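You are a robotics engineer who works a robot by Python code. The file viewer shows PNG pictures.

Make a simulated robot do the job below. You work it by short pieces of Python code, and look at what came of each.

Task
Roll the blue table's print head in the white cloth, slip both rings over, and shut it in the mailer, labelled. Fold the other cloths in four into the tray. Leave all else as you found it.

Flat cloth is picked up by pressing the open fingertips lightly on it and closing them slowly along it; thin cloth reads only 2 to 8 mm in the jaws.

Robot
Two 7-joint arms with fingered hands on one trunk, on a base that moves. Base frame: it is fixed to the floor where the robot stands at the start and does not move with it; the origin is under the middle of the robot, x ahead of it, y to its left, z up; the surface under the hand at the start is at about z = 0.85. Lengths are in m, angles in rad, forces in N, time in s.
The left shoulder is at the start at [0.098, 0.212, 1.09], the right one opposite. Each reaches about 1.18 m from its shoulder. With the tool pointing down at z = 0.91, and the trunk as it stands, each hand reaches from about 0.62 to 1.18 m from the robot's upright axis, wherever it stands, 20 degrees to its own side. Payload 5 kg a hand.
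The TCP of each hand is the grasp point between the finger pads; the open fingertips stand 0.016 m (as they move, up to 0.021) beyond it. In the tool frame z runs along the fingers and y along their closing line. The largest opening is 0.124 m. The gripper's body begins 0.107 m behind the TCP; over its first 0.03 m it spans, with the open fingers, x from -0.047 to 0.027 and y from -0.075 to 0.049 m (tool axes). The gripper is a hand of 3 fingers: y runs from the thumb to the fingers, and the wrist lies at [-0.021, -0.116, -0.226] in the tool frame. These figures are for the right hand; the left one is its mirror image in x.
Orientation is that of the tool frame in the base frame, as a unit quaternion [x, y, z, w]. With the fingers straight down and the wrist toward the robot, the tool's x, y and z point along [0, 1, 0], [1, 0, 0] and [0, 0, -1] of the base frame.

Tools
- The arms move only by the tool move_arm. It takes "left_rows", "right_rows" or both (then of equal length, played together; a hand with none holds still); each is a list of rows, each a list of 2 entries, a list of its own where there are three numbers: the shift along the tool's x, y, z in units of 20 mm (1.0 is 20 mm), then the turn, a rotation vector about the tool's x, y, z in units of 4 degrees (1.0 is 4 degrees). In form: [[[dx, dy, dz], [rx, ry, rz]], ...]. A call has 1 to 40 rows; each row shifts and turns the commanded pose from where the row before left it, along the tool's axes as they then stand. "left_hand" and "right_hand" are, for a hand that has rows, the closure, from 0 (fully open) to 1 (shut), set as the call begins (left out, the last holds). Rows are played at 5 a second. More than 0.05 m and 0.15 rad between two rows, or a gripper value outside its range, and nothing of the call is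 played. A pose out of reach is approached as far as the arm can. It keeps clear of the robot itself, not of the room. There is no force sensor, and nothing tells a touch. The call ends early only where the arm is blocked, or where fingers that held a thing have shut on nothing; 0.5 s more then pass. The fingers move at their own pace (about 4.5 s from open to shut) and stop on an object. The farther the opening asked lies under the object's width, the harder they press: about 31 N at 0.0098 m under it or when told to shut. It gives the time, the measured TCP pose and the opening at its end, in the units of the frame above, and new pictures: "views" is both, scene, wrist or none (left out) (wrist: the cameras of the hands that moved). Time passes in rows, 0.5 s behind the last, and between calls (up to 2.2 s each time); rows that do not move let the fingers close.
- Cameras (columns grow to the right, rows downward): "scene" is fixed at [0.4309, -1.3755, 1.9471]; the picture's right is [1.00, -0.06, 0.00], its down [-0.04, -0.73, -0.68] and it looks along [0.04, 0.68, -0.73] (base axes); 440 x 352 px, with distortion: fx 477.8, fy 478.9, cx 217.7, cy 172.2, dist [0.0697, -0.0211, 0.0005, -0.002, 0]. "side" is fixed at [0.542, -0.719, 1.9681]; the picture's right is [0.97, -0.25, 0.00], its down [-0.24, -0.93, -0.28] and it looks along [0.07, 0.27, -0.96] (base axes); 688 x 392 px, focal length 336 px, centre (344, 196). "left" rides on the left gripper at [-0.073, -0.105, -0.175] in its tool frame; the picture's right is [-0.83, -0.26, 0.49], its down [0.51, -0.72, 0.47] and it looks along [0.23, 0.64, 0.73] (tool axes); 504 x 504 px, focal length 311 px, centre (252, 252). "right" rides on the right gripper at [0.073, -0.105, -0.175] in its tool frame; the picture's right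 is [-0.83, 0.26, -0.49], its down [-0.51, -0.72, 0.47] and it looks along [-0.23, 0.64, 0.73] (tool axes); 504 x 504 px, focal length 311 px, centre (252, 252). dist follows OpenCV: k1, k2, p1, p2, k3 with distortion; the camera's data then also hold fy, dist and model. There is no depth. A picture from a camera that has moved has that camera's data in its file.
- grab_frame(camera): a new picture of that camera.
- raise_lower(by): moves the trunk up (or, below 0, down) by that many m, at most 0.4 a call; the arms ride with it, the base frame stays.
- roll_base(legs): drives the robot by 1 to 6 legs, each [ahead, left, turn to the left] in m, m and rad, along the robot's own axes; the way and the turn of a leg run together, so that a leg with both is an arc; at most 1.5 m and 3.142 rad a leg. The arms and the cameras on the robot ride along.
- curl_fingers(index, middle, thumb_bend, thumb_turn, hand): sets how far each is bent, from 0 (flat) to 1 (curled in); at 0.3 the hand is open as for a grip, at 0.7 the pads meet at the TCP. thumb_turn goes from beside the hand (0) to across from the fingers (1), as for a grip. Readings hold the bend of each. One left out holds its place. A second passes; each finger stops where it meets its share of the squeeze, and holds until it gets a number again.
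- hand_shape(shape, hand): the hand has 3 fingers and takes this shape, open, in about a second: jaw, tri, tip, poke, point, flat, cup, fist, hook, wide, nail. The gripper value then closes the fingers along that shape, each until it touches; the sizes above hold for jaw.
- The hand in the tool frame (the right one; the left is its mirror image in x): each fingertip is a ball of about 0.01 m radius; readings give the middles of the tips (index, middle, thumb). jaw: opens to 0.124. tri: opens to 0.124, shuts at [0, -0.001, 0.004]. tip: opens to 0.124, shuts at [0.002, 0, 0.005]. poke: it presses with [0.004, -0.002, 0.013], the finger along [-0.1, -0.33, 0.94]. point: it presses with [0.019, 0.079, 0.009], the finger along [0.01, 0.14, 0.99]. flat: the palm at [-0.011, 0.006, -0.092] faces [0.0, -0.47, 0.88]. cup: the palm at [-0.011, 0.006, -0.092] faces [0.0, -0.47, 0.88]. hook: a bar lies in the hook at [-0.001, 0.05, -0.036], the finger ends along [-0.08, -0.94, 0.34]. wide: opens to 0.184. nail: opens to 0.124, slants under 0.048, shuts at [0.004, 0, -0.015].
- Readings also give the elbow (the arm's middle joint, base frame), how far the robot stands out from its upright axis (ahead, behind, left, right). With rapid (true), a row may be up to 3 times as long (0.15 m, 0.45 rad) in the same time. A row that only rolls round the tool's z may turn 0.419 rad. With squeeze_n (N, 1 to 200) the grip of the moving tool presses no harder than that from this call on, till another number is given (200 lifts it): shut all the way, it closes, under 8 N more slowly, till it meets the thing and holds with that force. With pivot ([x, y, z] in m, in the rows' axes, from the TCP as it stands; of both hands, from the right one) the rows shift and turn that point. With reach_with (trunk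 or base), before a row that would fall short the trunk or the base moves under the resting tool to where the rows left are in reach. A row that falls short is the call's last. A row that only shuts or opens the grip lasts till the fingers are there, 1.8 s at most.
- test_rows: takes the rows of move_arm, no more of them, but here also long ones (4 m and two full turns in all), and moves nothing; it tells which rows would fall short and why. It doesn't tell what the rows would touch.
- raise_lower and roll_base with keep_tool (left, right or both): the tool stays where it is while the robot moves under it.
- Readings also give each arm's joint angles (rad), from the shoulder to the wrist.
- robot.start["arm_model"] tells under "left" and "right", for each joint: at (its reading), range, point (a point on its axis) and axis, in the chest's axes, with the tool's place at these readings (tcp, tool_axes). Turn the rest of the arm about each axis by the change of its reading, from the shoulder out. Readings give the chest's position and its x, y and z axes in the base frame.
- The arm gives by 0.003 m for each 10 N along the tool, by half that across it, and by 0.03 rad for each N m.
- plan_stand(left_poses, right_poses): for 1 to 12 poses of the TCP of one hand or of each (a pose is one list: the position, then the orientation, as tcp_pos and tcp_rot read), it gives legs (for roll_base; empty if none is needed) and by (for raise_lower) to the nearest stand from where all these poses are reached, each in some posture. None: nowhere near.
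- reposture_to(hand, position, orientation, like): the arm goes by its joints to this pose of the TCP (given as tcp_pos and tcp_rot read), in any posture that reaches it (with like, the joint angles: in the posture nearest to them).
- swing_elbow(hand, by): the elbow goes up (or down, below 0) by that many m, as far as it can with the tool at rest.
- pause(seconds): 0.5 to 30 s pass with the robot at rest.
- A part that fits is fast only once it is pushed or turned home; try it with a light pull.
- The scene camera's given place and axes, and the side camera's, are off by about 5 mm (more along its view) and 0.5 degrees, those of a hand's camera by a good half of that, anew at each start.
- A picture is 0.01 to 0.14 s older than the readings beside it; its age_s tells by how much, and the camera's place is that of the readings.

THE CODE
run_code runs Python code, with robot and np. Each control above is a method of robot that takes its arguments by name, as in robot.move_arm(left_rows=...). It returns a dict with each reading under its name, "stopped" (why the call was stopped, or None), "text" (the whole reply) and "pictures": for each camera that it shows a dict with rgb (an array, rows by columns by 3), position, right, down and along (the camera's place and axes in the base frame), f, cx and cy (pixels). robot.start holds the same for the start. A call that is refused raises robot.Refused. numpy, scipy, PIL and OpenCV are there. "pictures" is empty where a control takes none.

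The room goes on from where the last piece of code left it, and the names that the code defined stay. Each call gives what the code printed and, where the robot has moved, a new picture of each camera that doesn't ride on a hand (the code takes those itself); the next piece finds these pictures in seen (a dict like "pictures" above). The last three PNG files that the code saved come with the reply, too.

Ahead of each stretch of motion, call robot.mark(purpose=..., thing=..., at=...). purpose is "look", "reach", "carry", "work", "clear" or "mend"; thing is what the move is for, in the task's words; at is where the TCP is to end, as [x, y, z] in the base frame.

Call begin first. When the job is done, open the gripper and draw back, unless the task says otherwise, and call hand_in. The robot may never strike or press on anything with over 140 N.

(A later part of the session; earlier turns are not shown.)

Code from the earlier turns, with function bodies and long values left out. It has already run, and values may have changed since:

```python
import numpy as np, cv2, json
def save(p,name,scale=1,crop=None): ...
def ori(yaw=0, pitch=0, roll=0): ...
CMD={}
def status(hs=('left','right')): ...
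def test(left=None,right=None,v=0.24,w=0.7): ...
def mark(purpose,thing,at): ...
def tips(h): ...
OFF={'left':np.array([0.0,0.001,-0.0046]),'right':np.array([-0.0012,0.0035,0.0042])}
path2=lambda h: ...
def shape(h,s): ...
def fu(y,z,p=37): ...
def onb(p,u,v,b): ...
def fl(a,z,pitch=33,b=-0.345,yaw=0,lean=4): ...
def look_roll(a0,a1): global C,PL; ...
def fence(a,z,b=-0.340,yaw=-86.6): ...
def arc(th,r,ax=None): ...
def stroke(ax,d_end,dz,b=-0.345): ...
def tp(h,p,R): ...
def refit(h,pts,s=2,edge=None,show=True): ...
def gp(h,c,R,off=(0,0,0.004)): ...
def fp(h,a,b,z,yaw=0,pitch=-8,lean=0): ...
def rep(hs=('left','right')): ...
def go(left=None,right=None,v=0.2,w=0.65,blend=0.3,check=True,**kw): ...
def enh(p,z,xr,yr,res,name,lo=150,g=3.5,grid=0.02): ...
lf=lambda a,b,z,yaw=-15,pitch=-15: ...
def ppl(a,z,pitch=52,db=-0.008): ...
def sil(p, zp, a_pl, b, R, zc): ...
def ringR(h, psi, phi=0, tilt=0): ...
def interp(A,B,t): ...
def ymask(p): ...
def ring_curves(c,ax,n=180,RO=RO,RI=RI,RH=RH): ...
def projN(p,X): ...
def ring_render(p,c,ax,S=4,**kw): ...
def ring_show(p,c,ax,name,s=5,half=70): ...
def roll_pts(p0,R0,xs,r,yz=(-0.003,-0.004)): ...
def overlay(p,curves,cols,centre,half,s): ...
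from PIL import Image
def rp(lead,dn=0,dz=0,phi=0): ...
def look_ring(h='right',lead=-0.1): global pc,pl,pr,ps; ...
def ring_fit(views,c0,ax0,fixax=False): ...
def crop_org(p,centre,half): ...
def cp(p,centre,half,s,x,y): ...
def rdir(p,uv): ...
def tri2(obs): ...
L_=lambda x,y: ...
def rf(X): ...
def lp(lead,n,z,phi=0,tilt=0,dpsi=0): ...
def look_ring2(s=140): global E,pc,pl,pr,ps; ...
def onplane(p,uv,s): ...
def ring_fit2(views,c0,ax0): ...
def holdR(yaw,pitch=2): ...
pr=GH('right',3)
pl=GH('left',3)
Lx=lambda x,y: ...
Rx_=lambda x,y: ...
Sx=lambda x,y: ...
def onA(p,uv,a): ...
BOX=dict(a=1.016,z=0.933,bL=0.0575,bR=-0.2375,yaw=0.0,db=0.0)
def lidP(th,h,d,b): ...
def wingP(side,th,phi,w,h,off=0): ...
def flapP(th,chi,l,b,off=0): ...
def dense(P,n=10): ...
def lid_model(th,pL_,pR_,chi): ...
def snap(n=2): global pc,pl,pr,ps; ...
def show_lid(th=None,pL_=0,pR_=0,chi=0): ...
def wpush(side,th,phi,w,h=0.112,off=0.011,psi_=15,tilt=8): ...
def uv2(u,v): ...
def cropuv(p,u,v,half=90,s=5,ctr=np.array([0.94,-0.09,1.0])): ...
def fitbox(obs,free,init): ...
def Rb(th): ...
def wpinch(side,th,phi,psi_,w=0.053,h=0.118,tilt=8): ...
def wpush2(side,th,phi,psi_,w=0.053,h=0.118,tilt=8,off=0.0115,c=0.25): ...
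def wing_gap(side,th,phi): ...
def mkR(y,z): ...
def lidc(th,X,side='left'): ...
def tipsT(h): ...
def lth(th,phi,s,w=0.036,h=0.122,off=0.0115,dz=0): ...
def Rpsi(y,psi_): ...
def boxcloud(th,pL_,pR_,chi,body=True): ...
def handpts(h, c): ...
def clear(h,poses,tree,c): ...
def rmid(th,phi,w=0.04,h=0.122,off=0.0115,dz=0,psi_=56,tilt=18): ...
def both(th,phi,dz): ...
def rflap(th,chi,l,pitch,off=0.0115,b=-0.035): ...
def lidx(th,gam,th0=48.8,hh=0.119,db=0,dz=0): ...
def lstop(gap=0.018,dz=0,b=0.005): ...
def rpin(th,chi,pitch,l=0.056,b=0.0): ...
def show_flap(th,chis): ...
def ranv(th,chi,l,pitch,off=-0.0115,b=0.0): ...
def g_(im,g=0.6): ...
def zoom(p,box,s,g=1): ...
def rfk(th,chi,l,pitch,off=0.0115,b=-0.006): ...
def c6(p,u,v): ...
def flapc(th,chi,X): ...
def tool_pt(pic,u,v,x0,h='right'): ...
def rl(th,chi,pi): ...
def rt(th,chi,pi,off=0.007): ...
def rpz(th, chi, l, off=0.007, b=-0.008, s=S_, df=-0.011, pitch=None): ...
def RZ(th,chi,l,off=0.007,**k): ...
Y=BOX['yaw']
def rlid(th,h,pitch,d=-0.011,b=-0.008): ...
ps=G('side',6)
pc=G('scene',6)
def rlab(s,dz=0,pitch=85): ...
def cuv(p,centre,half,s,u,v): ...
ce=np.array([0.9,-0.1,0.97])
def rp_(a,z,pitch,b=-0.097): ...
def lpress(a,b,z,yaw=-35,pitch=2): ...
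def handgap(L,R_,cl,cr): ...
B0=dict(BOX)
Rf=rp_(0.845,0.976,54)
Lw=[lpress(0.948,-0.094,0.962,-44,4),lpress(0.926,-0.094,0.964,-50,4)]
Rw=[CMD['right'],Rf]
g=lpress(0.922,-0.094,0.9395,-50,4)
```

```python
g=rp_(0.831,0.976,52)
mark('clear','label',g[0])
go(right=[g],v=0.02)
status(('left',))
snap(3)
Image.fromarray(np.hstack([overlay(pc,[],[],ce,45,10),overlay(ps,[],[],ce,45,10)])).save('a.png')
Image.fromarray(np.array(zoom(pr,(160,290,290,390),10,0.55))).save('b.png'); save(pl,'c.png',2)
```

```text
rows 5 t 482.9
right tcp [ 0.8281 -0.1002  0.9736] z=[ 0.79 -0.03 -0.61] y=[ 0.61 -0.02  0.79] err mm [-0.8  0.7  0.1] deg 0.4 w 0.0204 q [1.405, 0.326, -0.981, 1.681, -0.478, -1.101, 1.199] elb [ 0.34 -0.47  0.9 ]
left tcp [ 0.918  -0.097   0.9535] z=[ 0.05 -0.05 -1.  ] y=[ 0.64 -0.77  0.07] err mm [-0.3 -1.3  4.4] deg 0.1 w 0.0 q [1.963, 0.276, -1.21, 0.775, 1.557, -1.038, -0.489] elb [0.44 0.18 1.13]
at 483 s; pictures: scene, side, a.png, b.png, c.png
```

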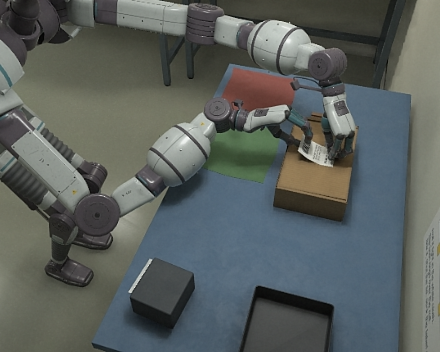

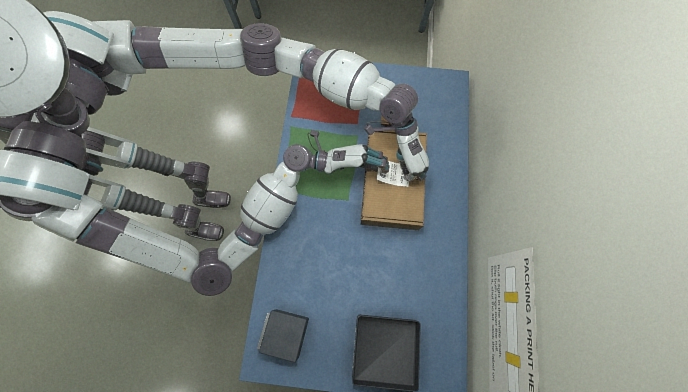

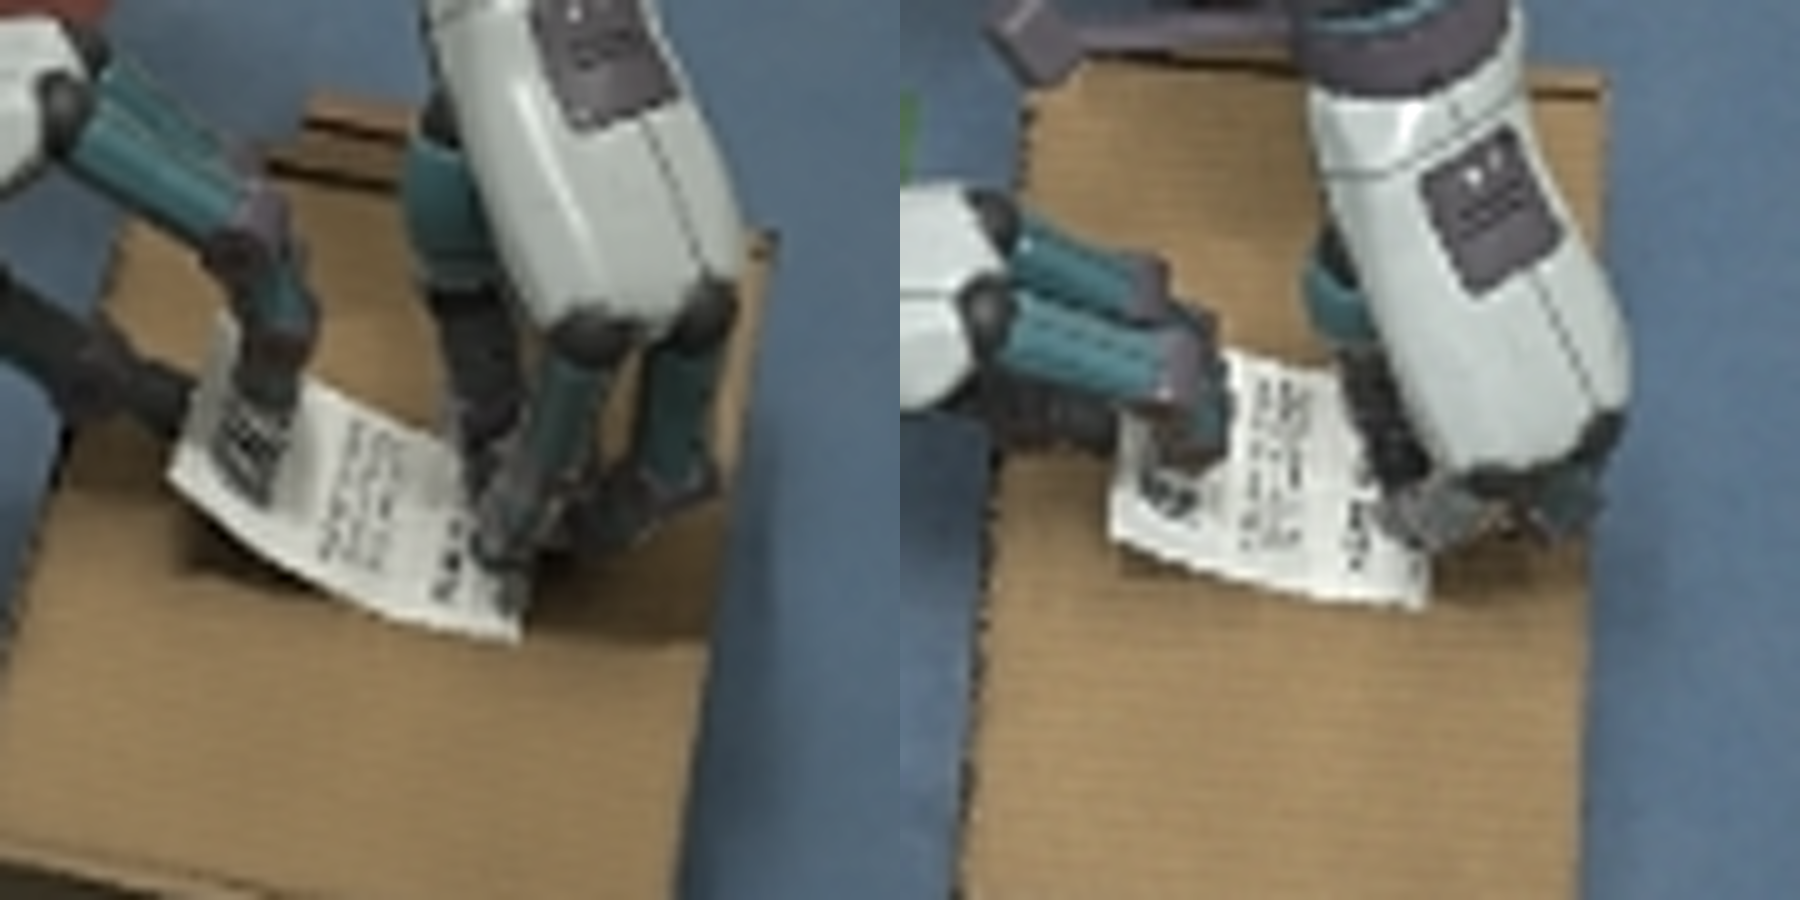

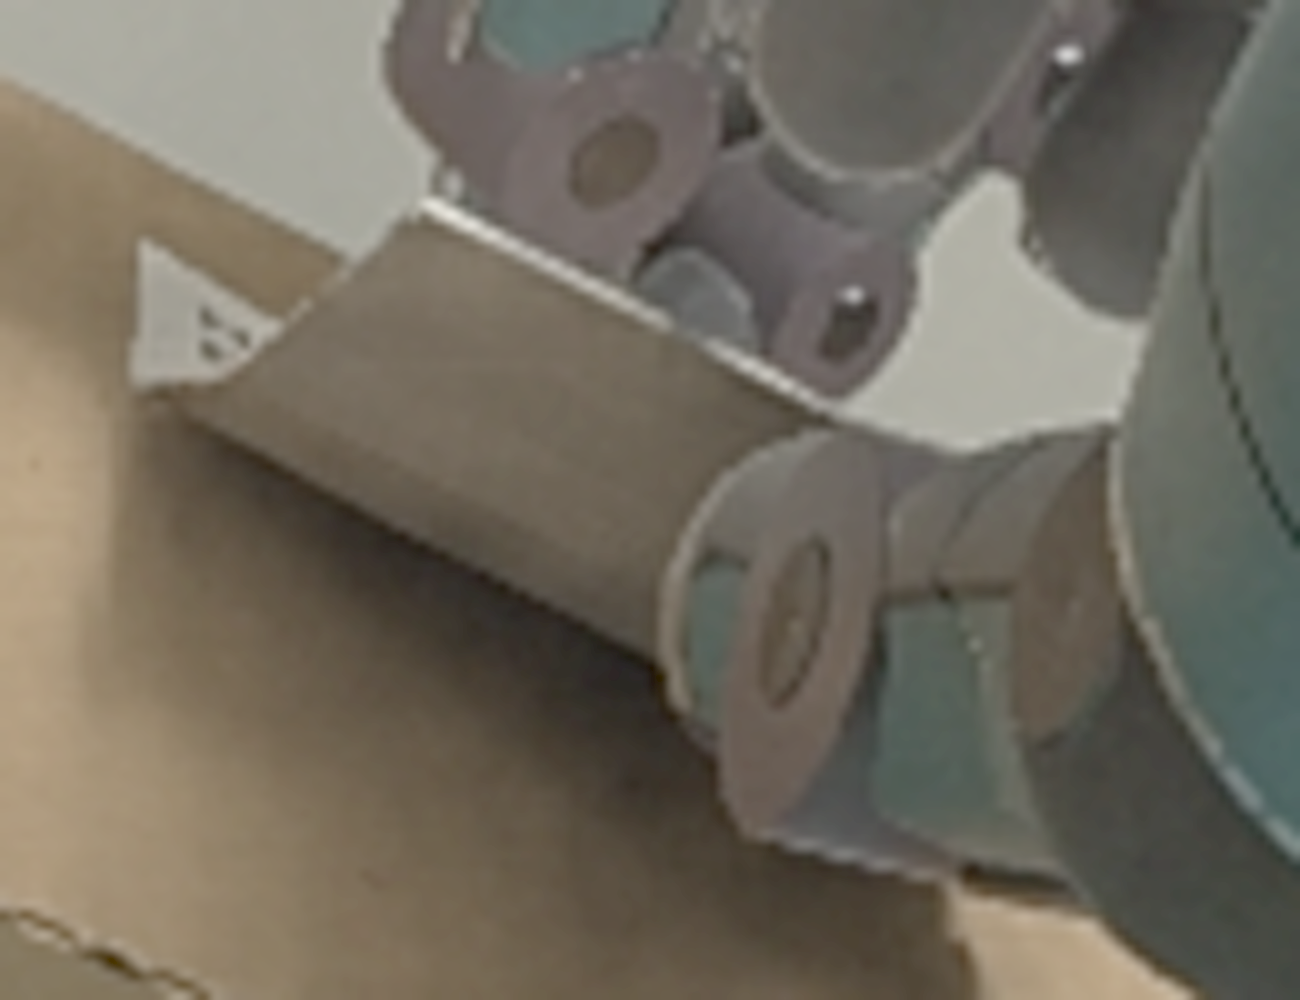

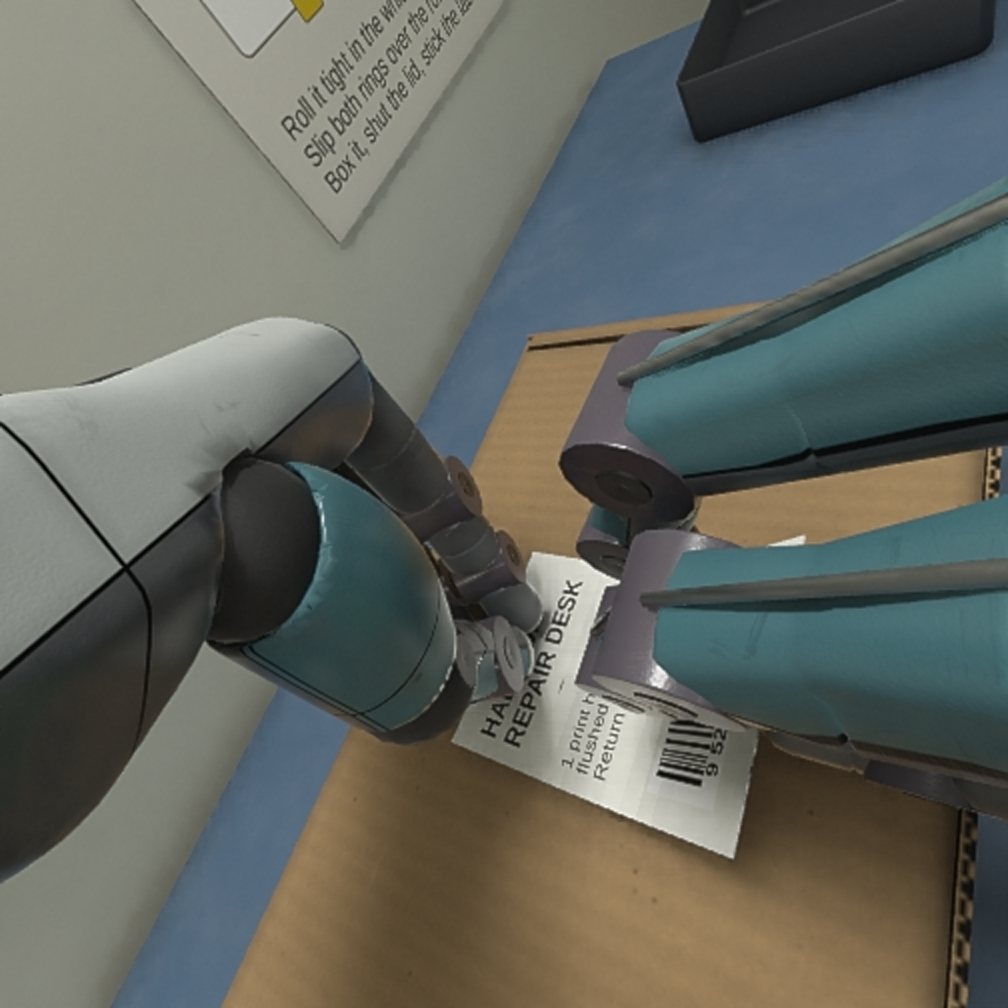

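```python
TH0=(tips('right')+OFF['right'])[2]; print(TH0,tipsT('right'))
def rthumb(P,pitch,c,yaw=None): return gp('right',P,ori(Y if yaw is None else yaw,pitch,0),(0,-(0.011+0.0612*(1-c)),0.0035))
for pi in(52,58,64):
    for c in(0.84,0.6,0.45,0.3):
        g=rthumb(TH0,pi,c); print(pi,c,g[0].round(4),handgap(CMD['left'],g,1,c))
```

```text
[ 0.81610859 -0.09434211  0.95964895] [[ 0.0089  0.0177  0.0051]
 [-0.0153  0.0175  0.0047]
 [-0.0004 -0.0217  0.0029]]
52 0.84 [ 0.8271 -0.1007  0.9732] (24, (np.int64(33), np.int64(0)))
52 0.6 [ 0.8362 -0.101   0.9848] (11, (np.int64(34), np.int64(0)))
52 0.45 [ 0.8418 -0.1012  0.992 ] (9, (np.int64(35), np.int64(0)))
52 0.3 [ 0.8475 -0.1013  0.9992] (0, (np.int64(37), np.int64(0)))
58 0.84 [ 0.8252 -0.1006  0.9741] (26, (np.int64(33), np.int64(0)))
58 0.6 [ 0.8329 -0.1009  0.9866] (14, (np.int64(34), np.int64(0)))
58 0.45 [ 0.8378 -0.101   0.9944] (11, (np.int64(35), np.int64(0)))
58 0.3 [ 0.8427 -0.1012  1.0022] (3, (np.int64(37), np.int64(0)))
64 0.84 [ 0.8231 -0.1005  0.9749] (29, (np.int64(33), np.int64(0)))
64 0.6 [ 0.8295 -0.1007  0.9881] (19, (np.int64(34), np.int64(0)))
64 0.45 [ 0.8335 -0.1009  0.9963] (16, (np.int64(35), np.int64(0)))
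64 0.3 [ 0.8376 -0.101   1.0046] (9, (np.int64(37), np.int64(0)))
at 483 s; pictures: none, as the robot has not moved
```

```python
g=rthumb(TH0+[0.003,0,0.002],58,0.45)
mark('clear','label',g[0])
d=np.linalg.norm(g[0]-CMD['right'][0])
go(right=[g],v=d/1.7,blend=0.1,rh=0.45,hold=1)
print(tips('right')+OFF['right']); status(('left',))
snap(3)
Image.fromarray(np.hstack([overlay(pc,[],[],ce,45,10),overlay(ps,[],[],ce,45,10)])).save('a.png')
Image.fromarray(np.array(zoom(pr,(150,300,300,420),8,0.55))).save('b.png'); save(pl,'c.png',2)
```

```text
rows 11 t 485.7
right tcp [ 0.8394 -0.1012  0.9954] z=[ 0.85 -0.03 -0.53] y=[ 0.53 -0.02  0.85] err mm [-1.4 -0.2 -1. ] deg 0.2 w 0.066 q [1.412, 0.323, -0.984, 1.656, -0.588, -1.054, 1.267] elb [ 0.34 -0.46  0.9 ]
[[ 0.86432002 -0.08749134  1.03158957]
 [ 0.86390946 -0.11199408  1.03363573]
 [ 0.81710904 -0.09514817  0.96018918]]
left tcp [ 0.9182 -0.0961  0.9531] z=[ 0.03 -0.06 -1.  ] y=[ 0.64 -0.77  0.07] err mm [-0.2 -0.3  4. ] deg 0.6 w 0.0 q [1.965, 0.271, -1.206, 0.759, 1.562, -1.047, -0.496] elb [0.44 0.18 1.13]
at 486 s; pictures: scene, side, a.png, b.png, c.png
```

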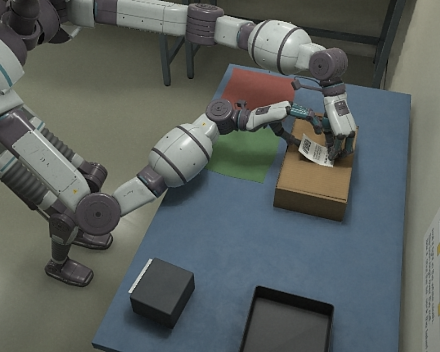

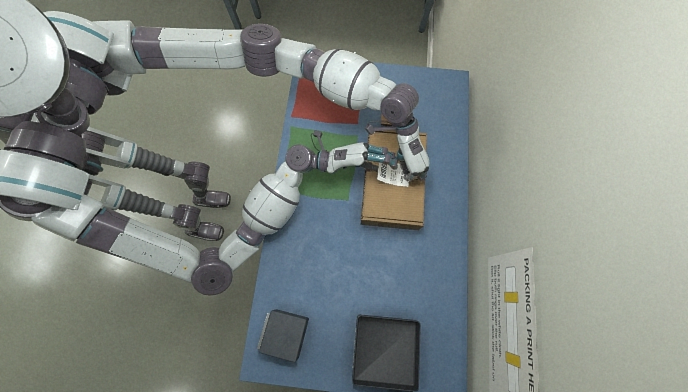

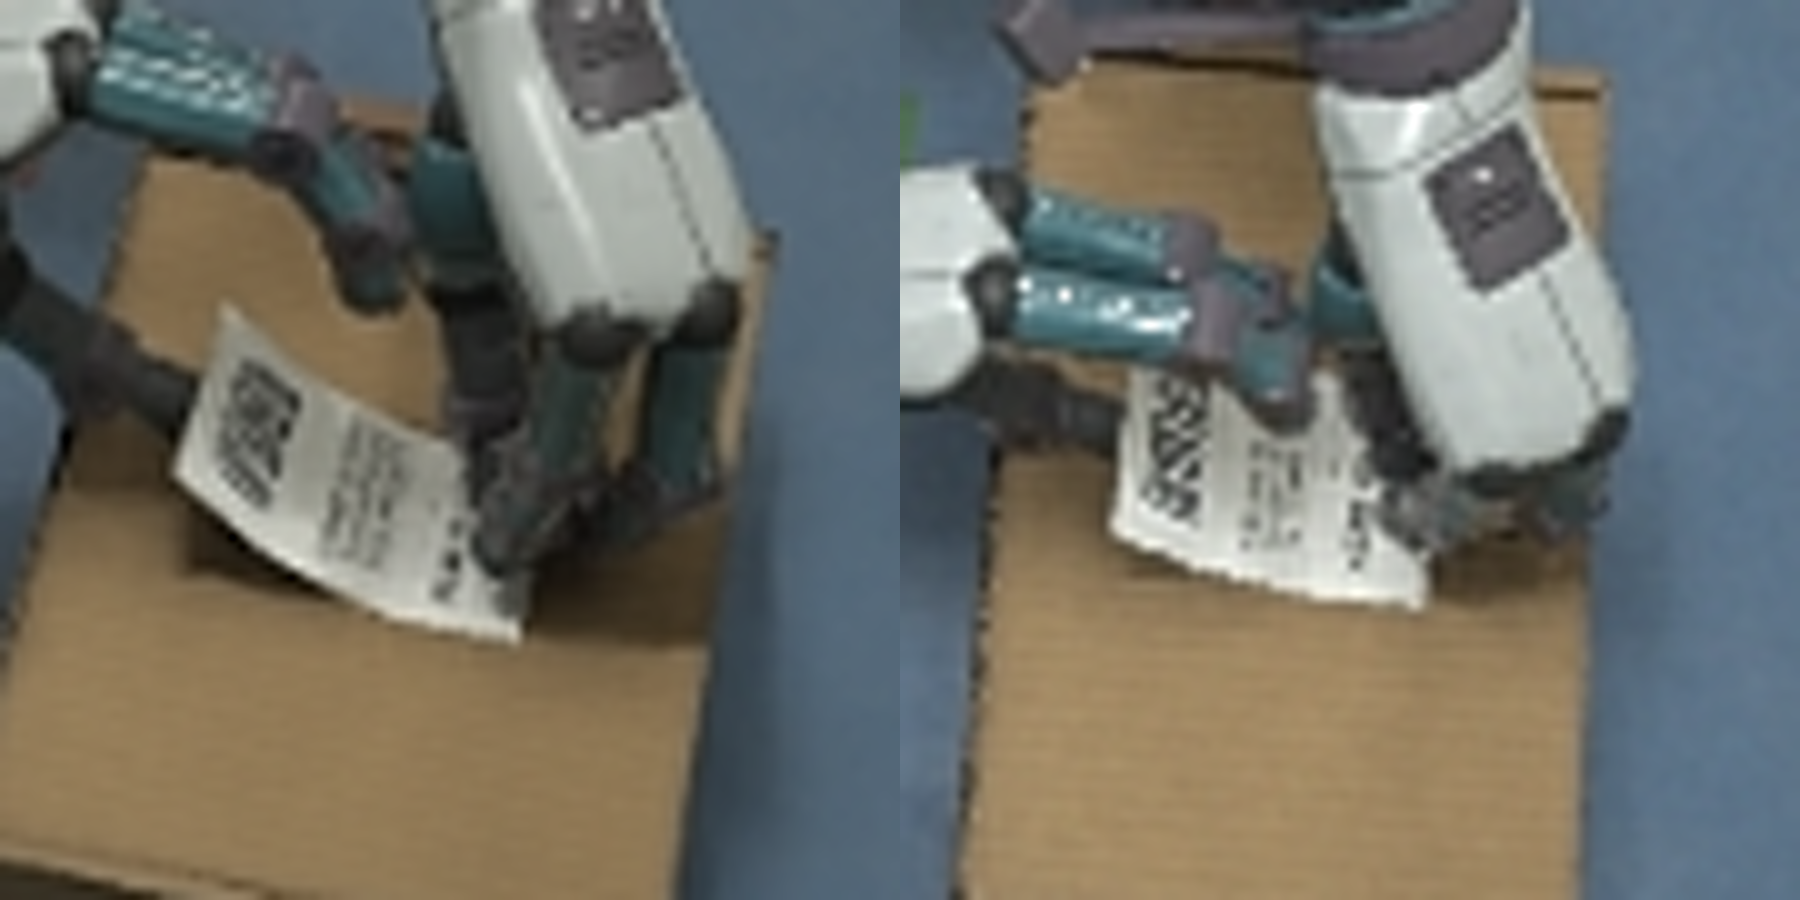

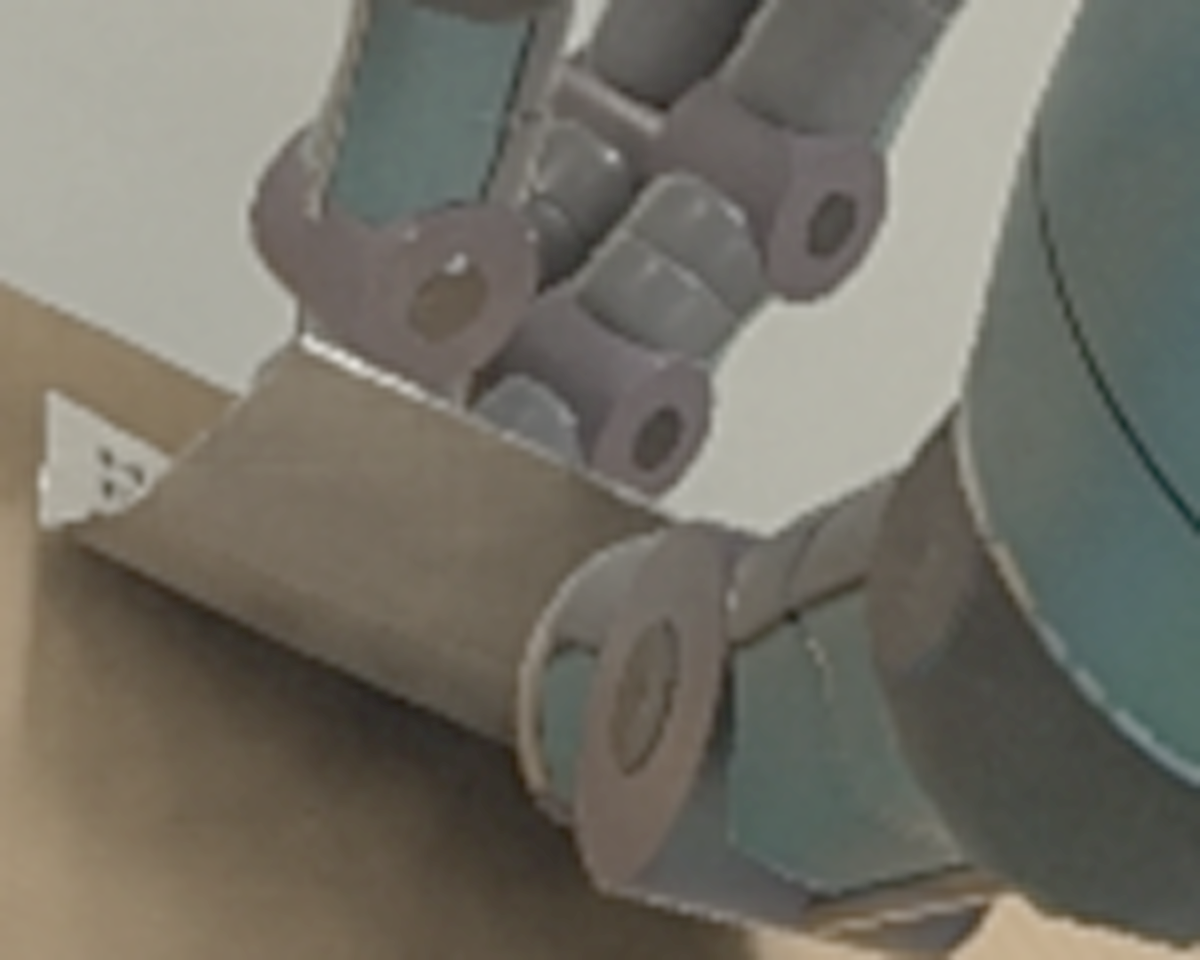

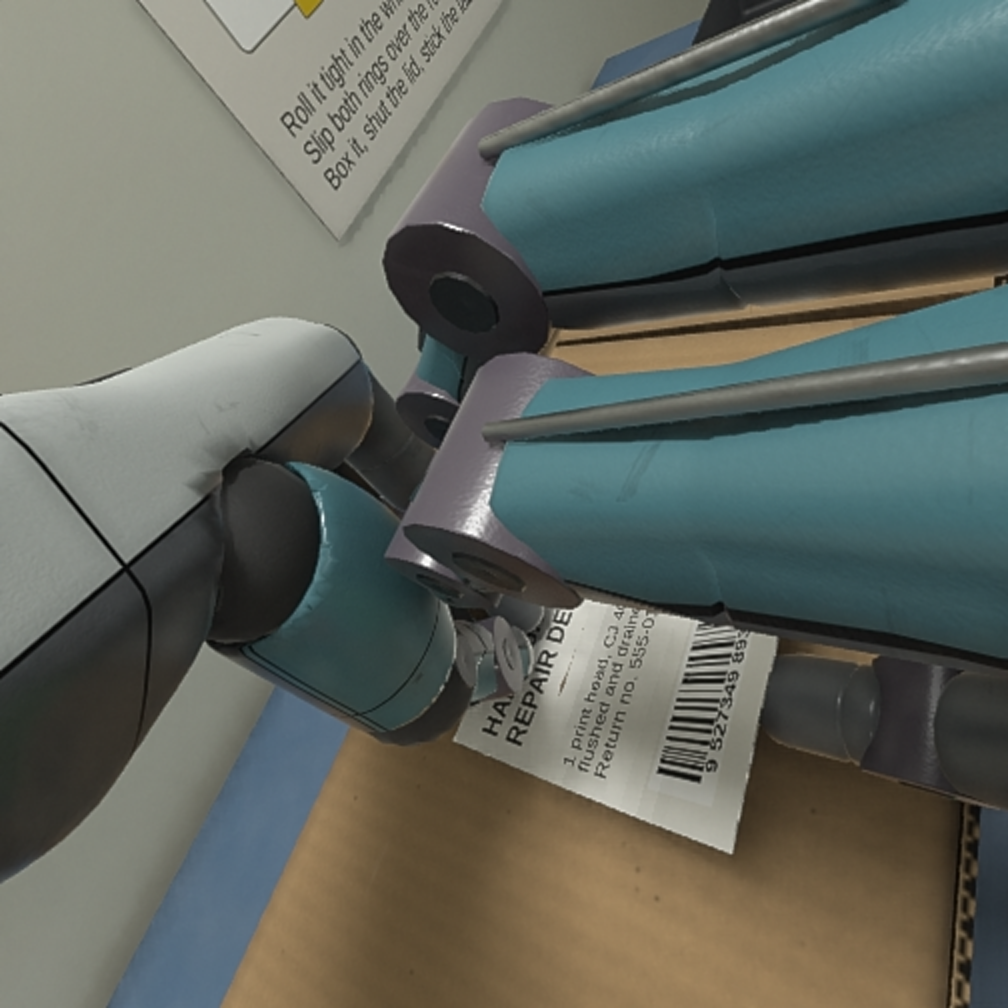

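```python
g=rthumb(TH0+[-0.009,0,-0.001],58,0.45)
mark('clear','label',g[0])
go(right=[g],v=0.02)
print(tips('right')+OFF['right']); status(('left',))
snap(3)
Image.fromarray(np.hstack([overlay(pc,[],[],ce,45,10),overlay(ps,[],[],ce,45,10)])).save('a.png')
Image.fromarray(np.array(zoom(pr,(150,300,300,420),8,0.55))).save('b.png'); save(pl,'c.png',2)
```

```text
rows 5 t 487.1
right tcp [ 0.8278 -0.1004  0.9931] z=[ 0.85 -0.03 -0.53] y=[ 0.53 -0.02  0.85] err mm [-1.   0.6 -0.3] deg 0.2 w 0.068 q [1.395, 0.328, -0.984, 1.686, -0.595, -1.07, 1.26] elb [ 0.33 -0.47  0.9 ]
[[ 0.85432651 -0.08687725  1.03312436]
 [ 0.85228061 -0.11121659  1.03133803]
 [ 0.80554179 -0.09430424  0.95786753]]
left tcp [ 0.9177 -0.0959  0.9534] z=[ 0.05 -0.05 -1.  ] y=[ 0.64 -0.77  0.07] err mm [-0.6 -0.2  4.3] deg 0.1 w 0.0 q [1.963, 0.276, -1.21, 0.773, 1.557, -1.038, -0.489] elb [0.44 0.18 1.13]
at 487 s; pictures: scene, side, a.png, b.png, c.png
```

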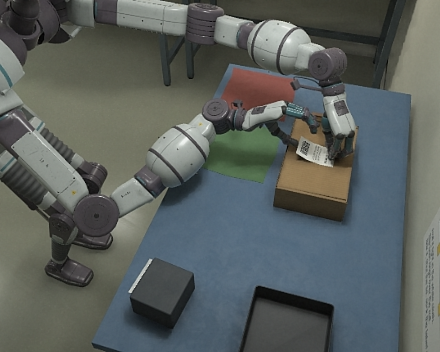

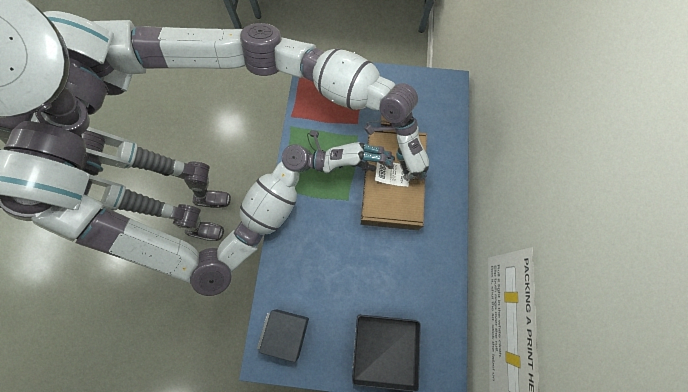

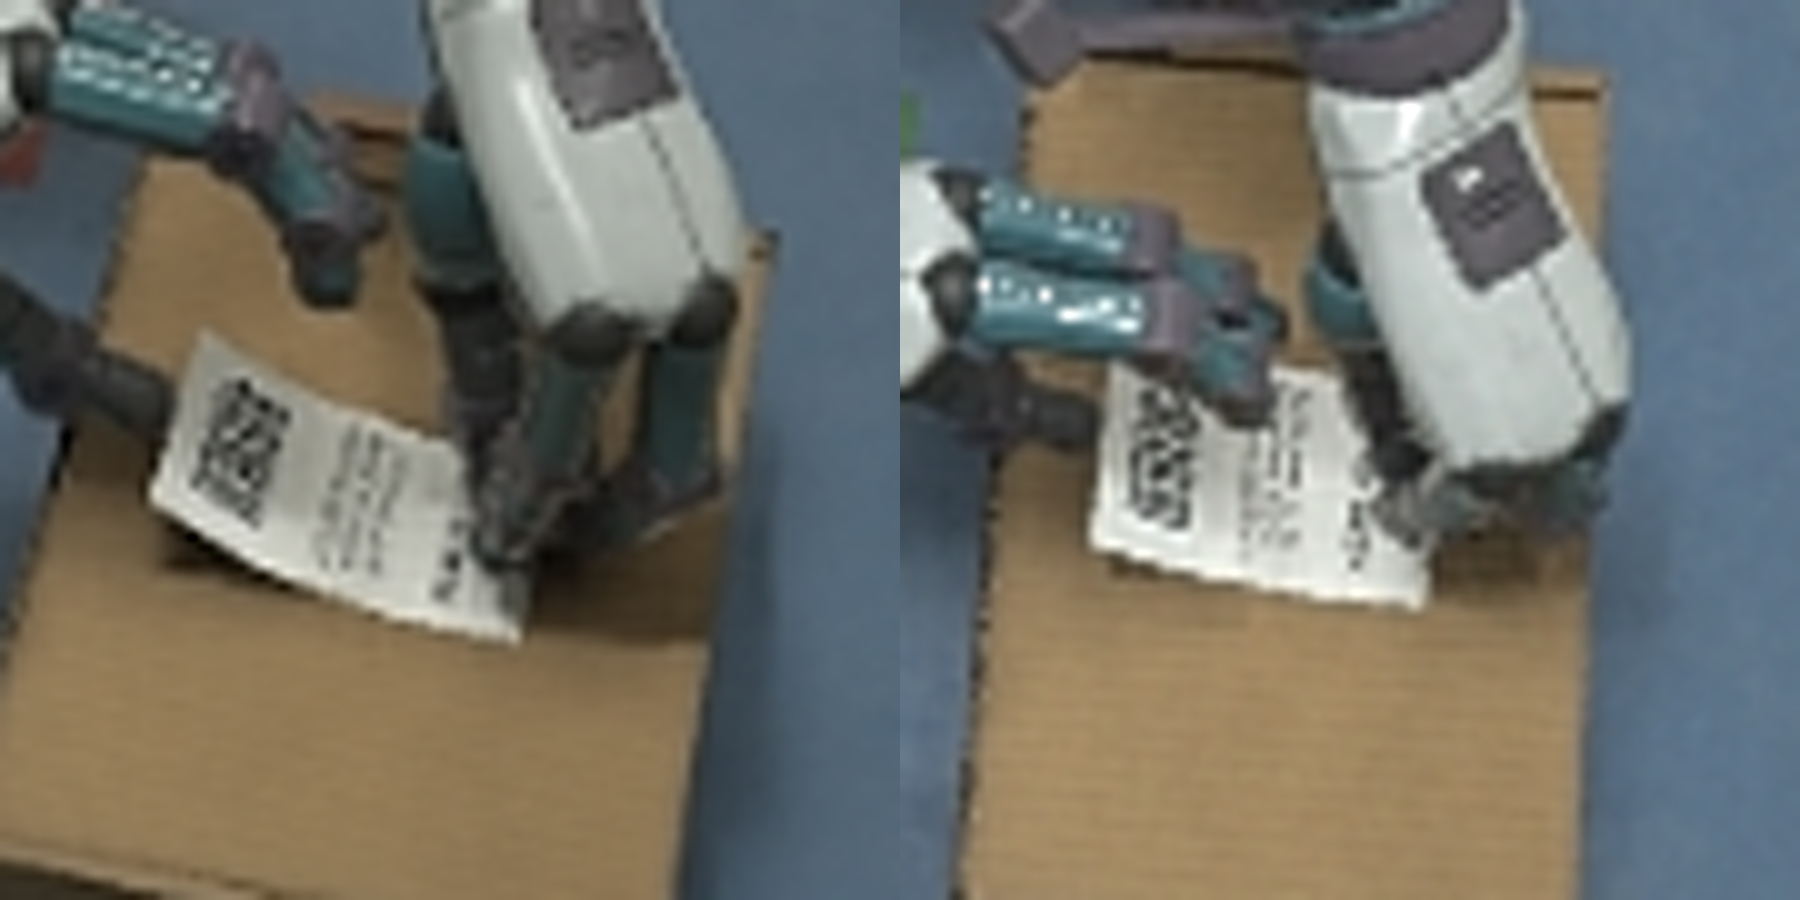

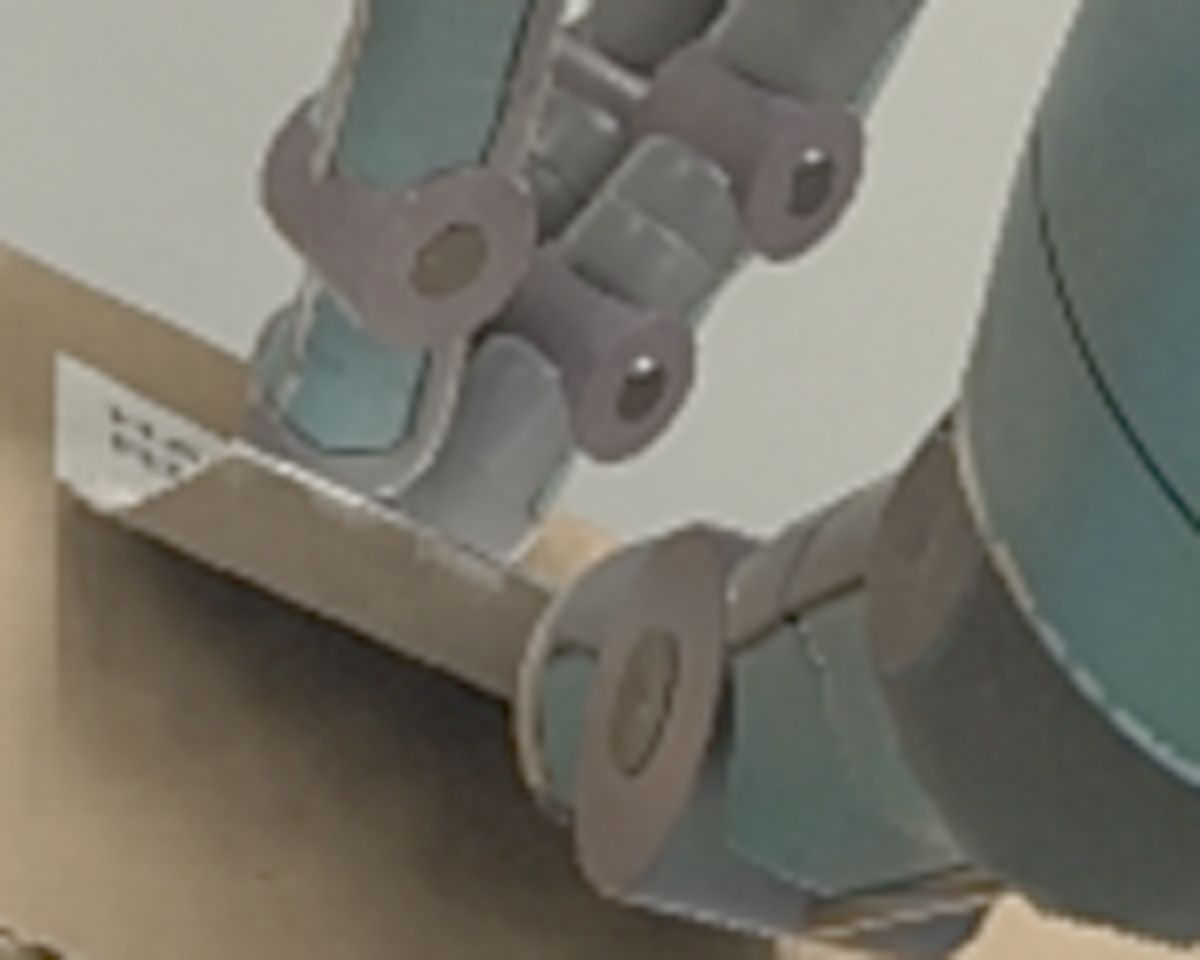

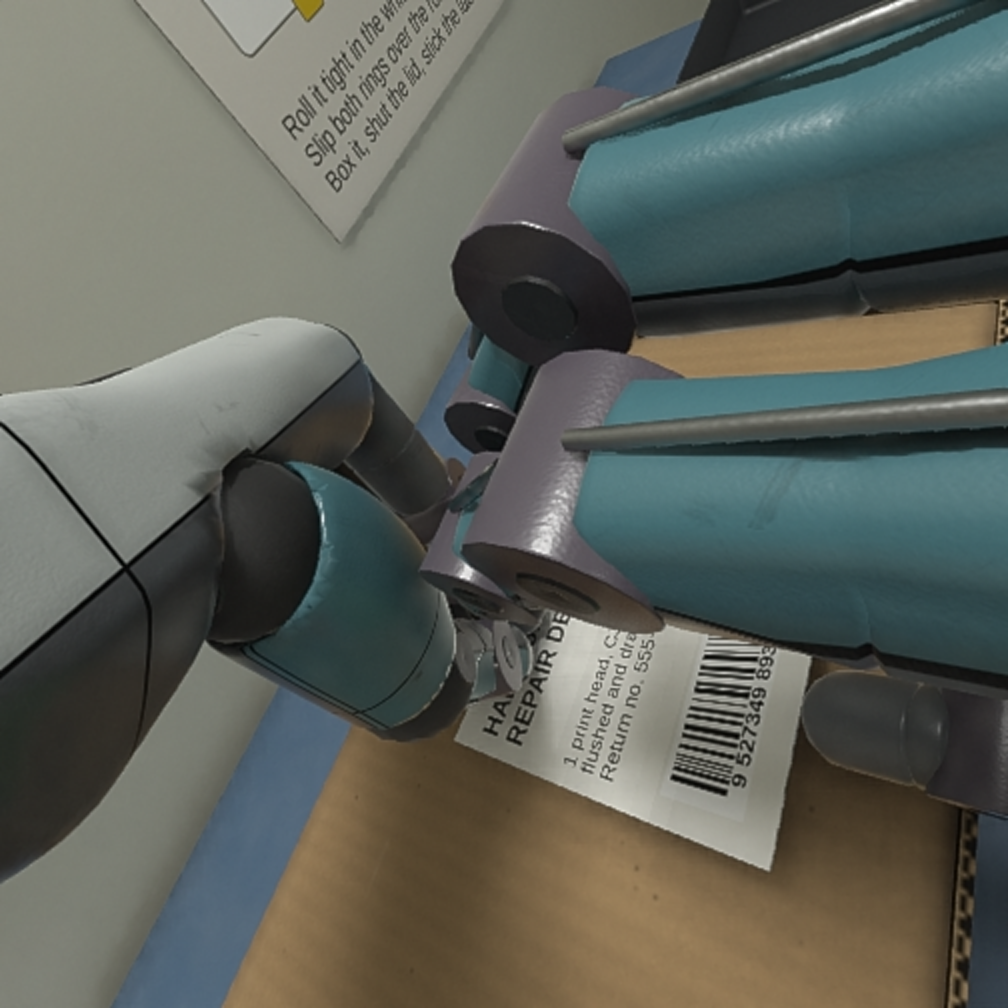

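```python
g=rthumb(np.array([0.755,-0.094,0.955]),52,0.45)
mark('clear','label',g[0])
go(right=[g],v=0.05)
status(('left',))
snap(3)
Image.fromarray(np.hstack([overlay(pc,[],[],ce,45,10),overlay(ps,[],[],ce,45,10)])).save('a.png')
Image.fromarray(np.array(zoom(pr,(130,280,300,420),8,0.55))).save('b.png'); save(pl,'c.png',2)
```

```text
rows 7 t 488.9
right tcp [ 0.7795 -0.1007  0.9873] z=[ 0.79 -0.02 -0.61] y=[ 0.61 -0.02  0.79] err mm [-1.2  0.1 -0. ] deg 0.3 w 0.068 q [1.368, 0.358, -0.977, 1.824, -0.473, -1.189, 1.159] elb [ 0.32 -0.48  0.89]
left tcp [ 0.9177 -0.0962  0.9534] z=[ 0.05 -0.05 -1.  ] y=[ 0.64 -0.77  0.07] err mm [-0.7 -0.4  4.3] deg 0.1 w 0.0 q [1.962, 0.276, -1.21, 0.773, 1.557, -1.038, -0.489] elb [0.44 0.18 1.13]
at 489 s; pictures: scene, side, a.png, b.png, c.png
```

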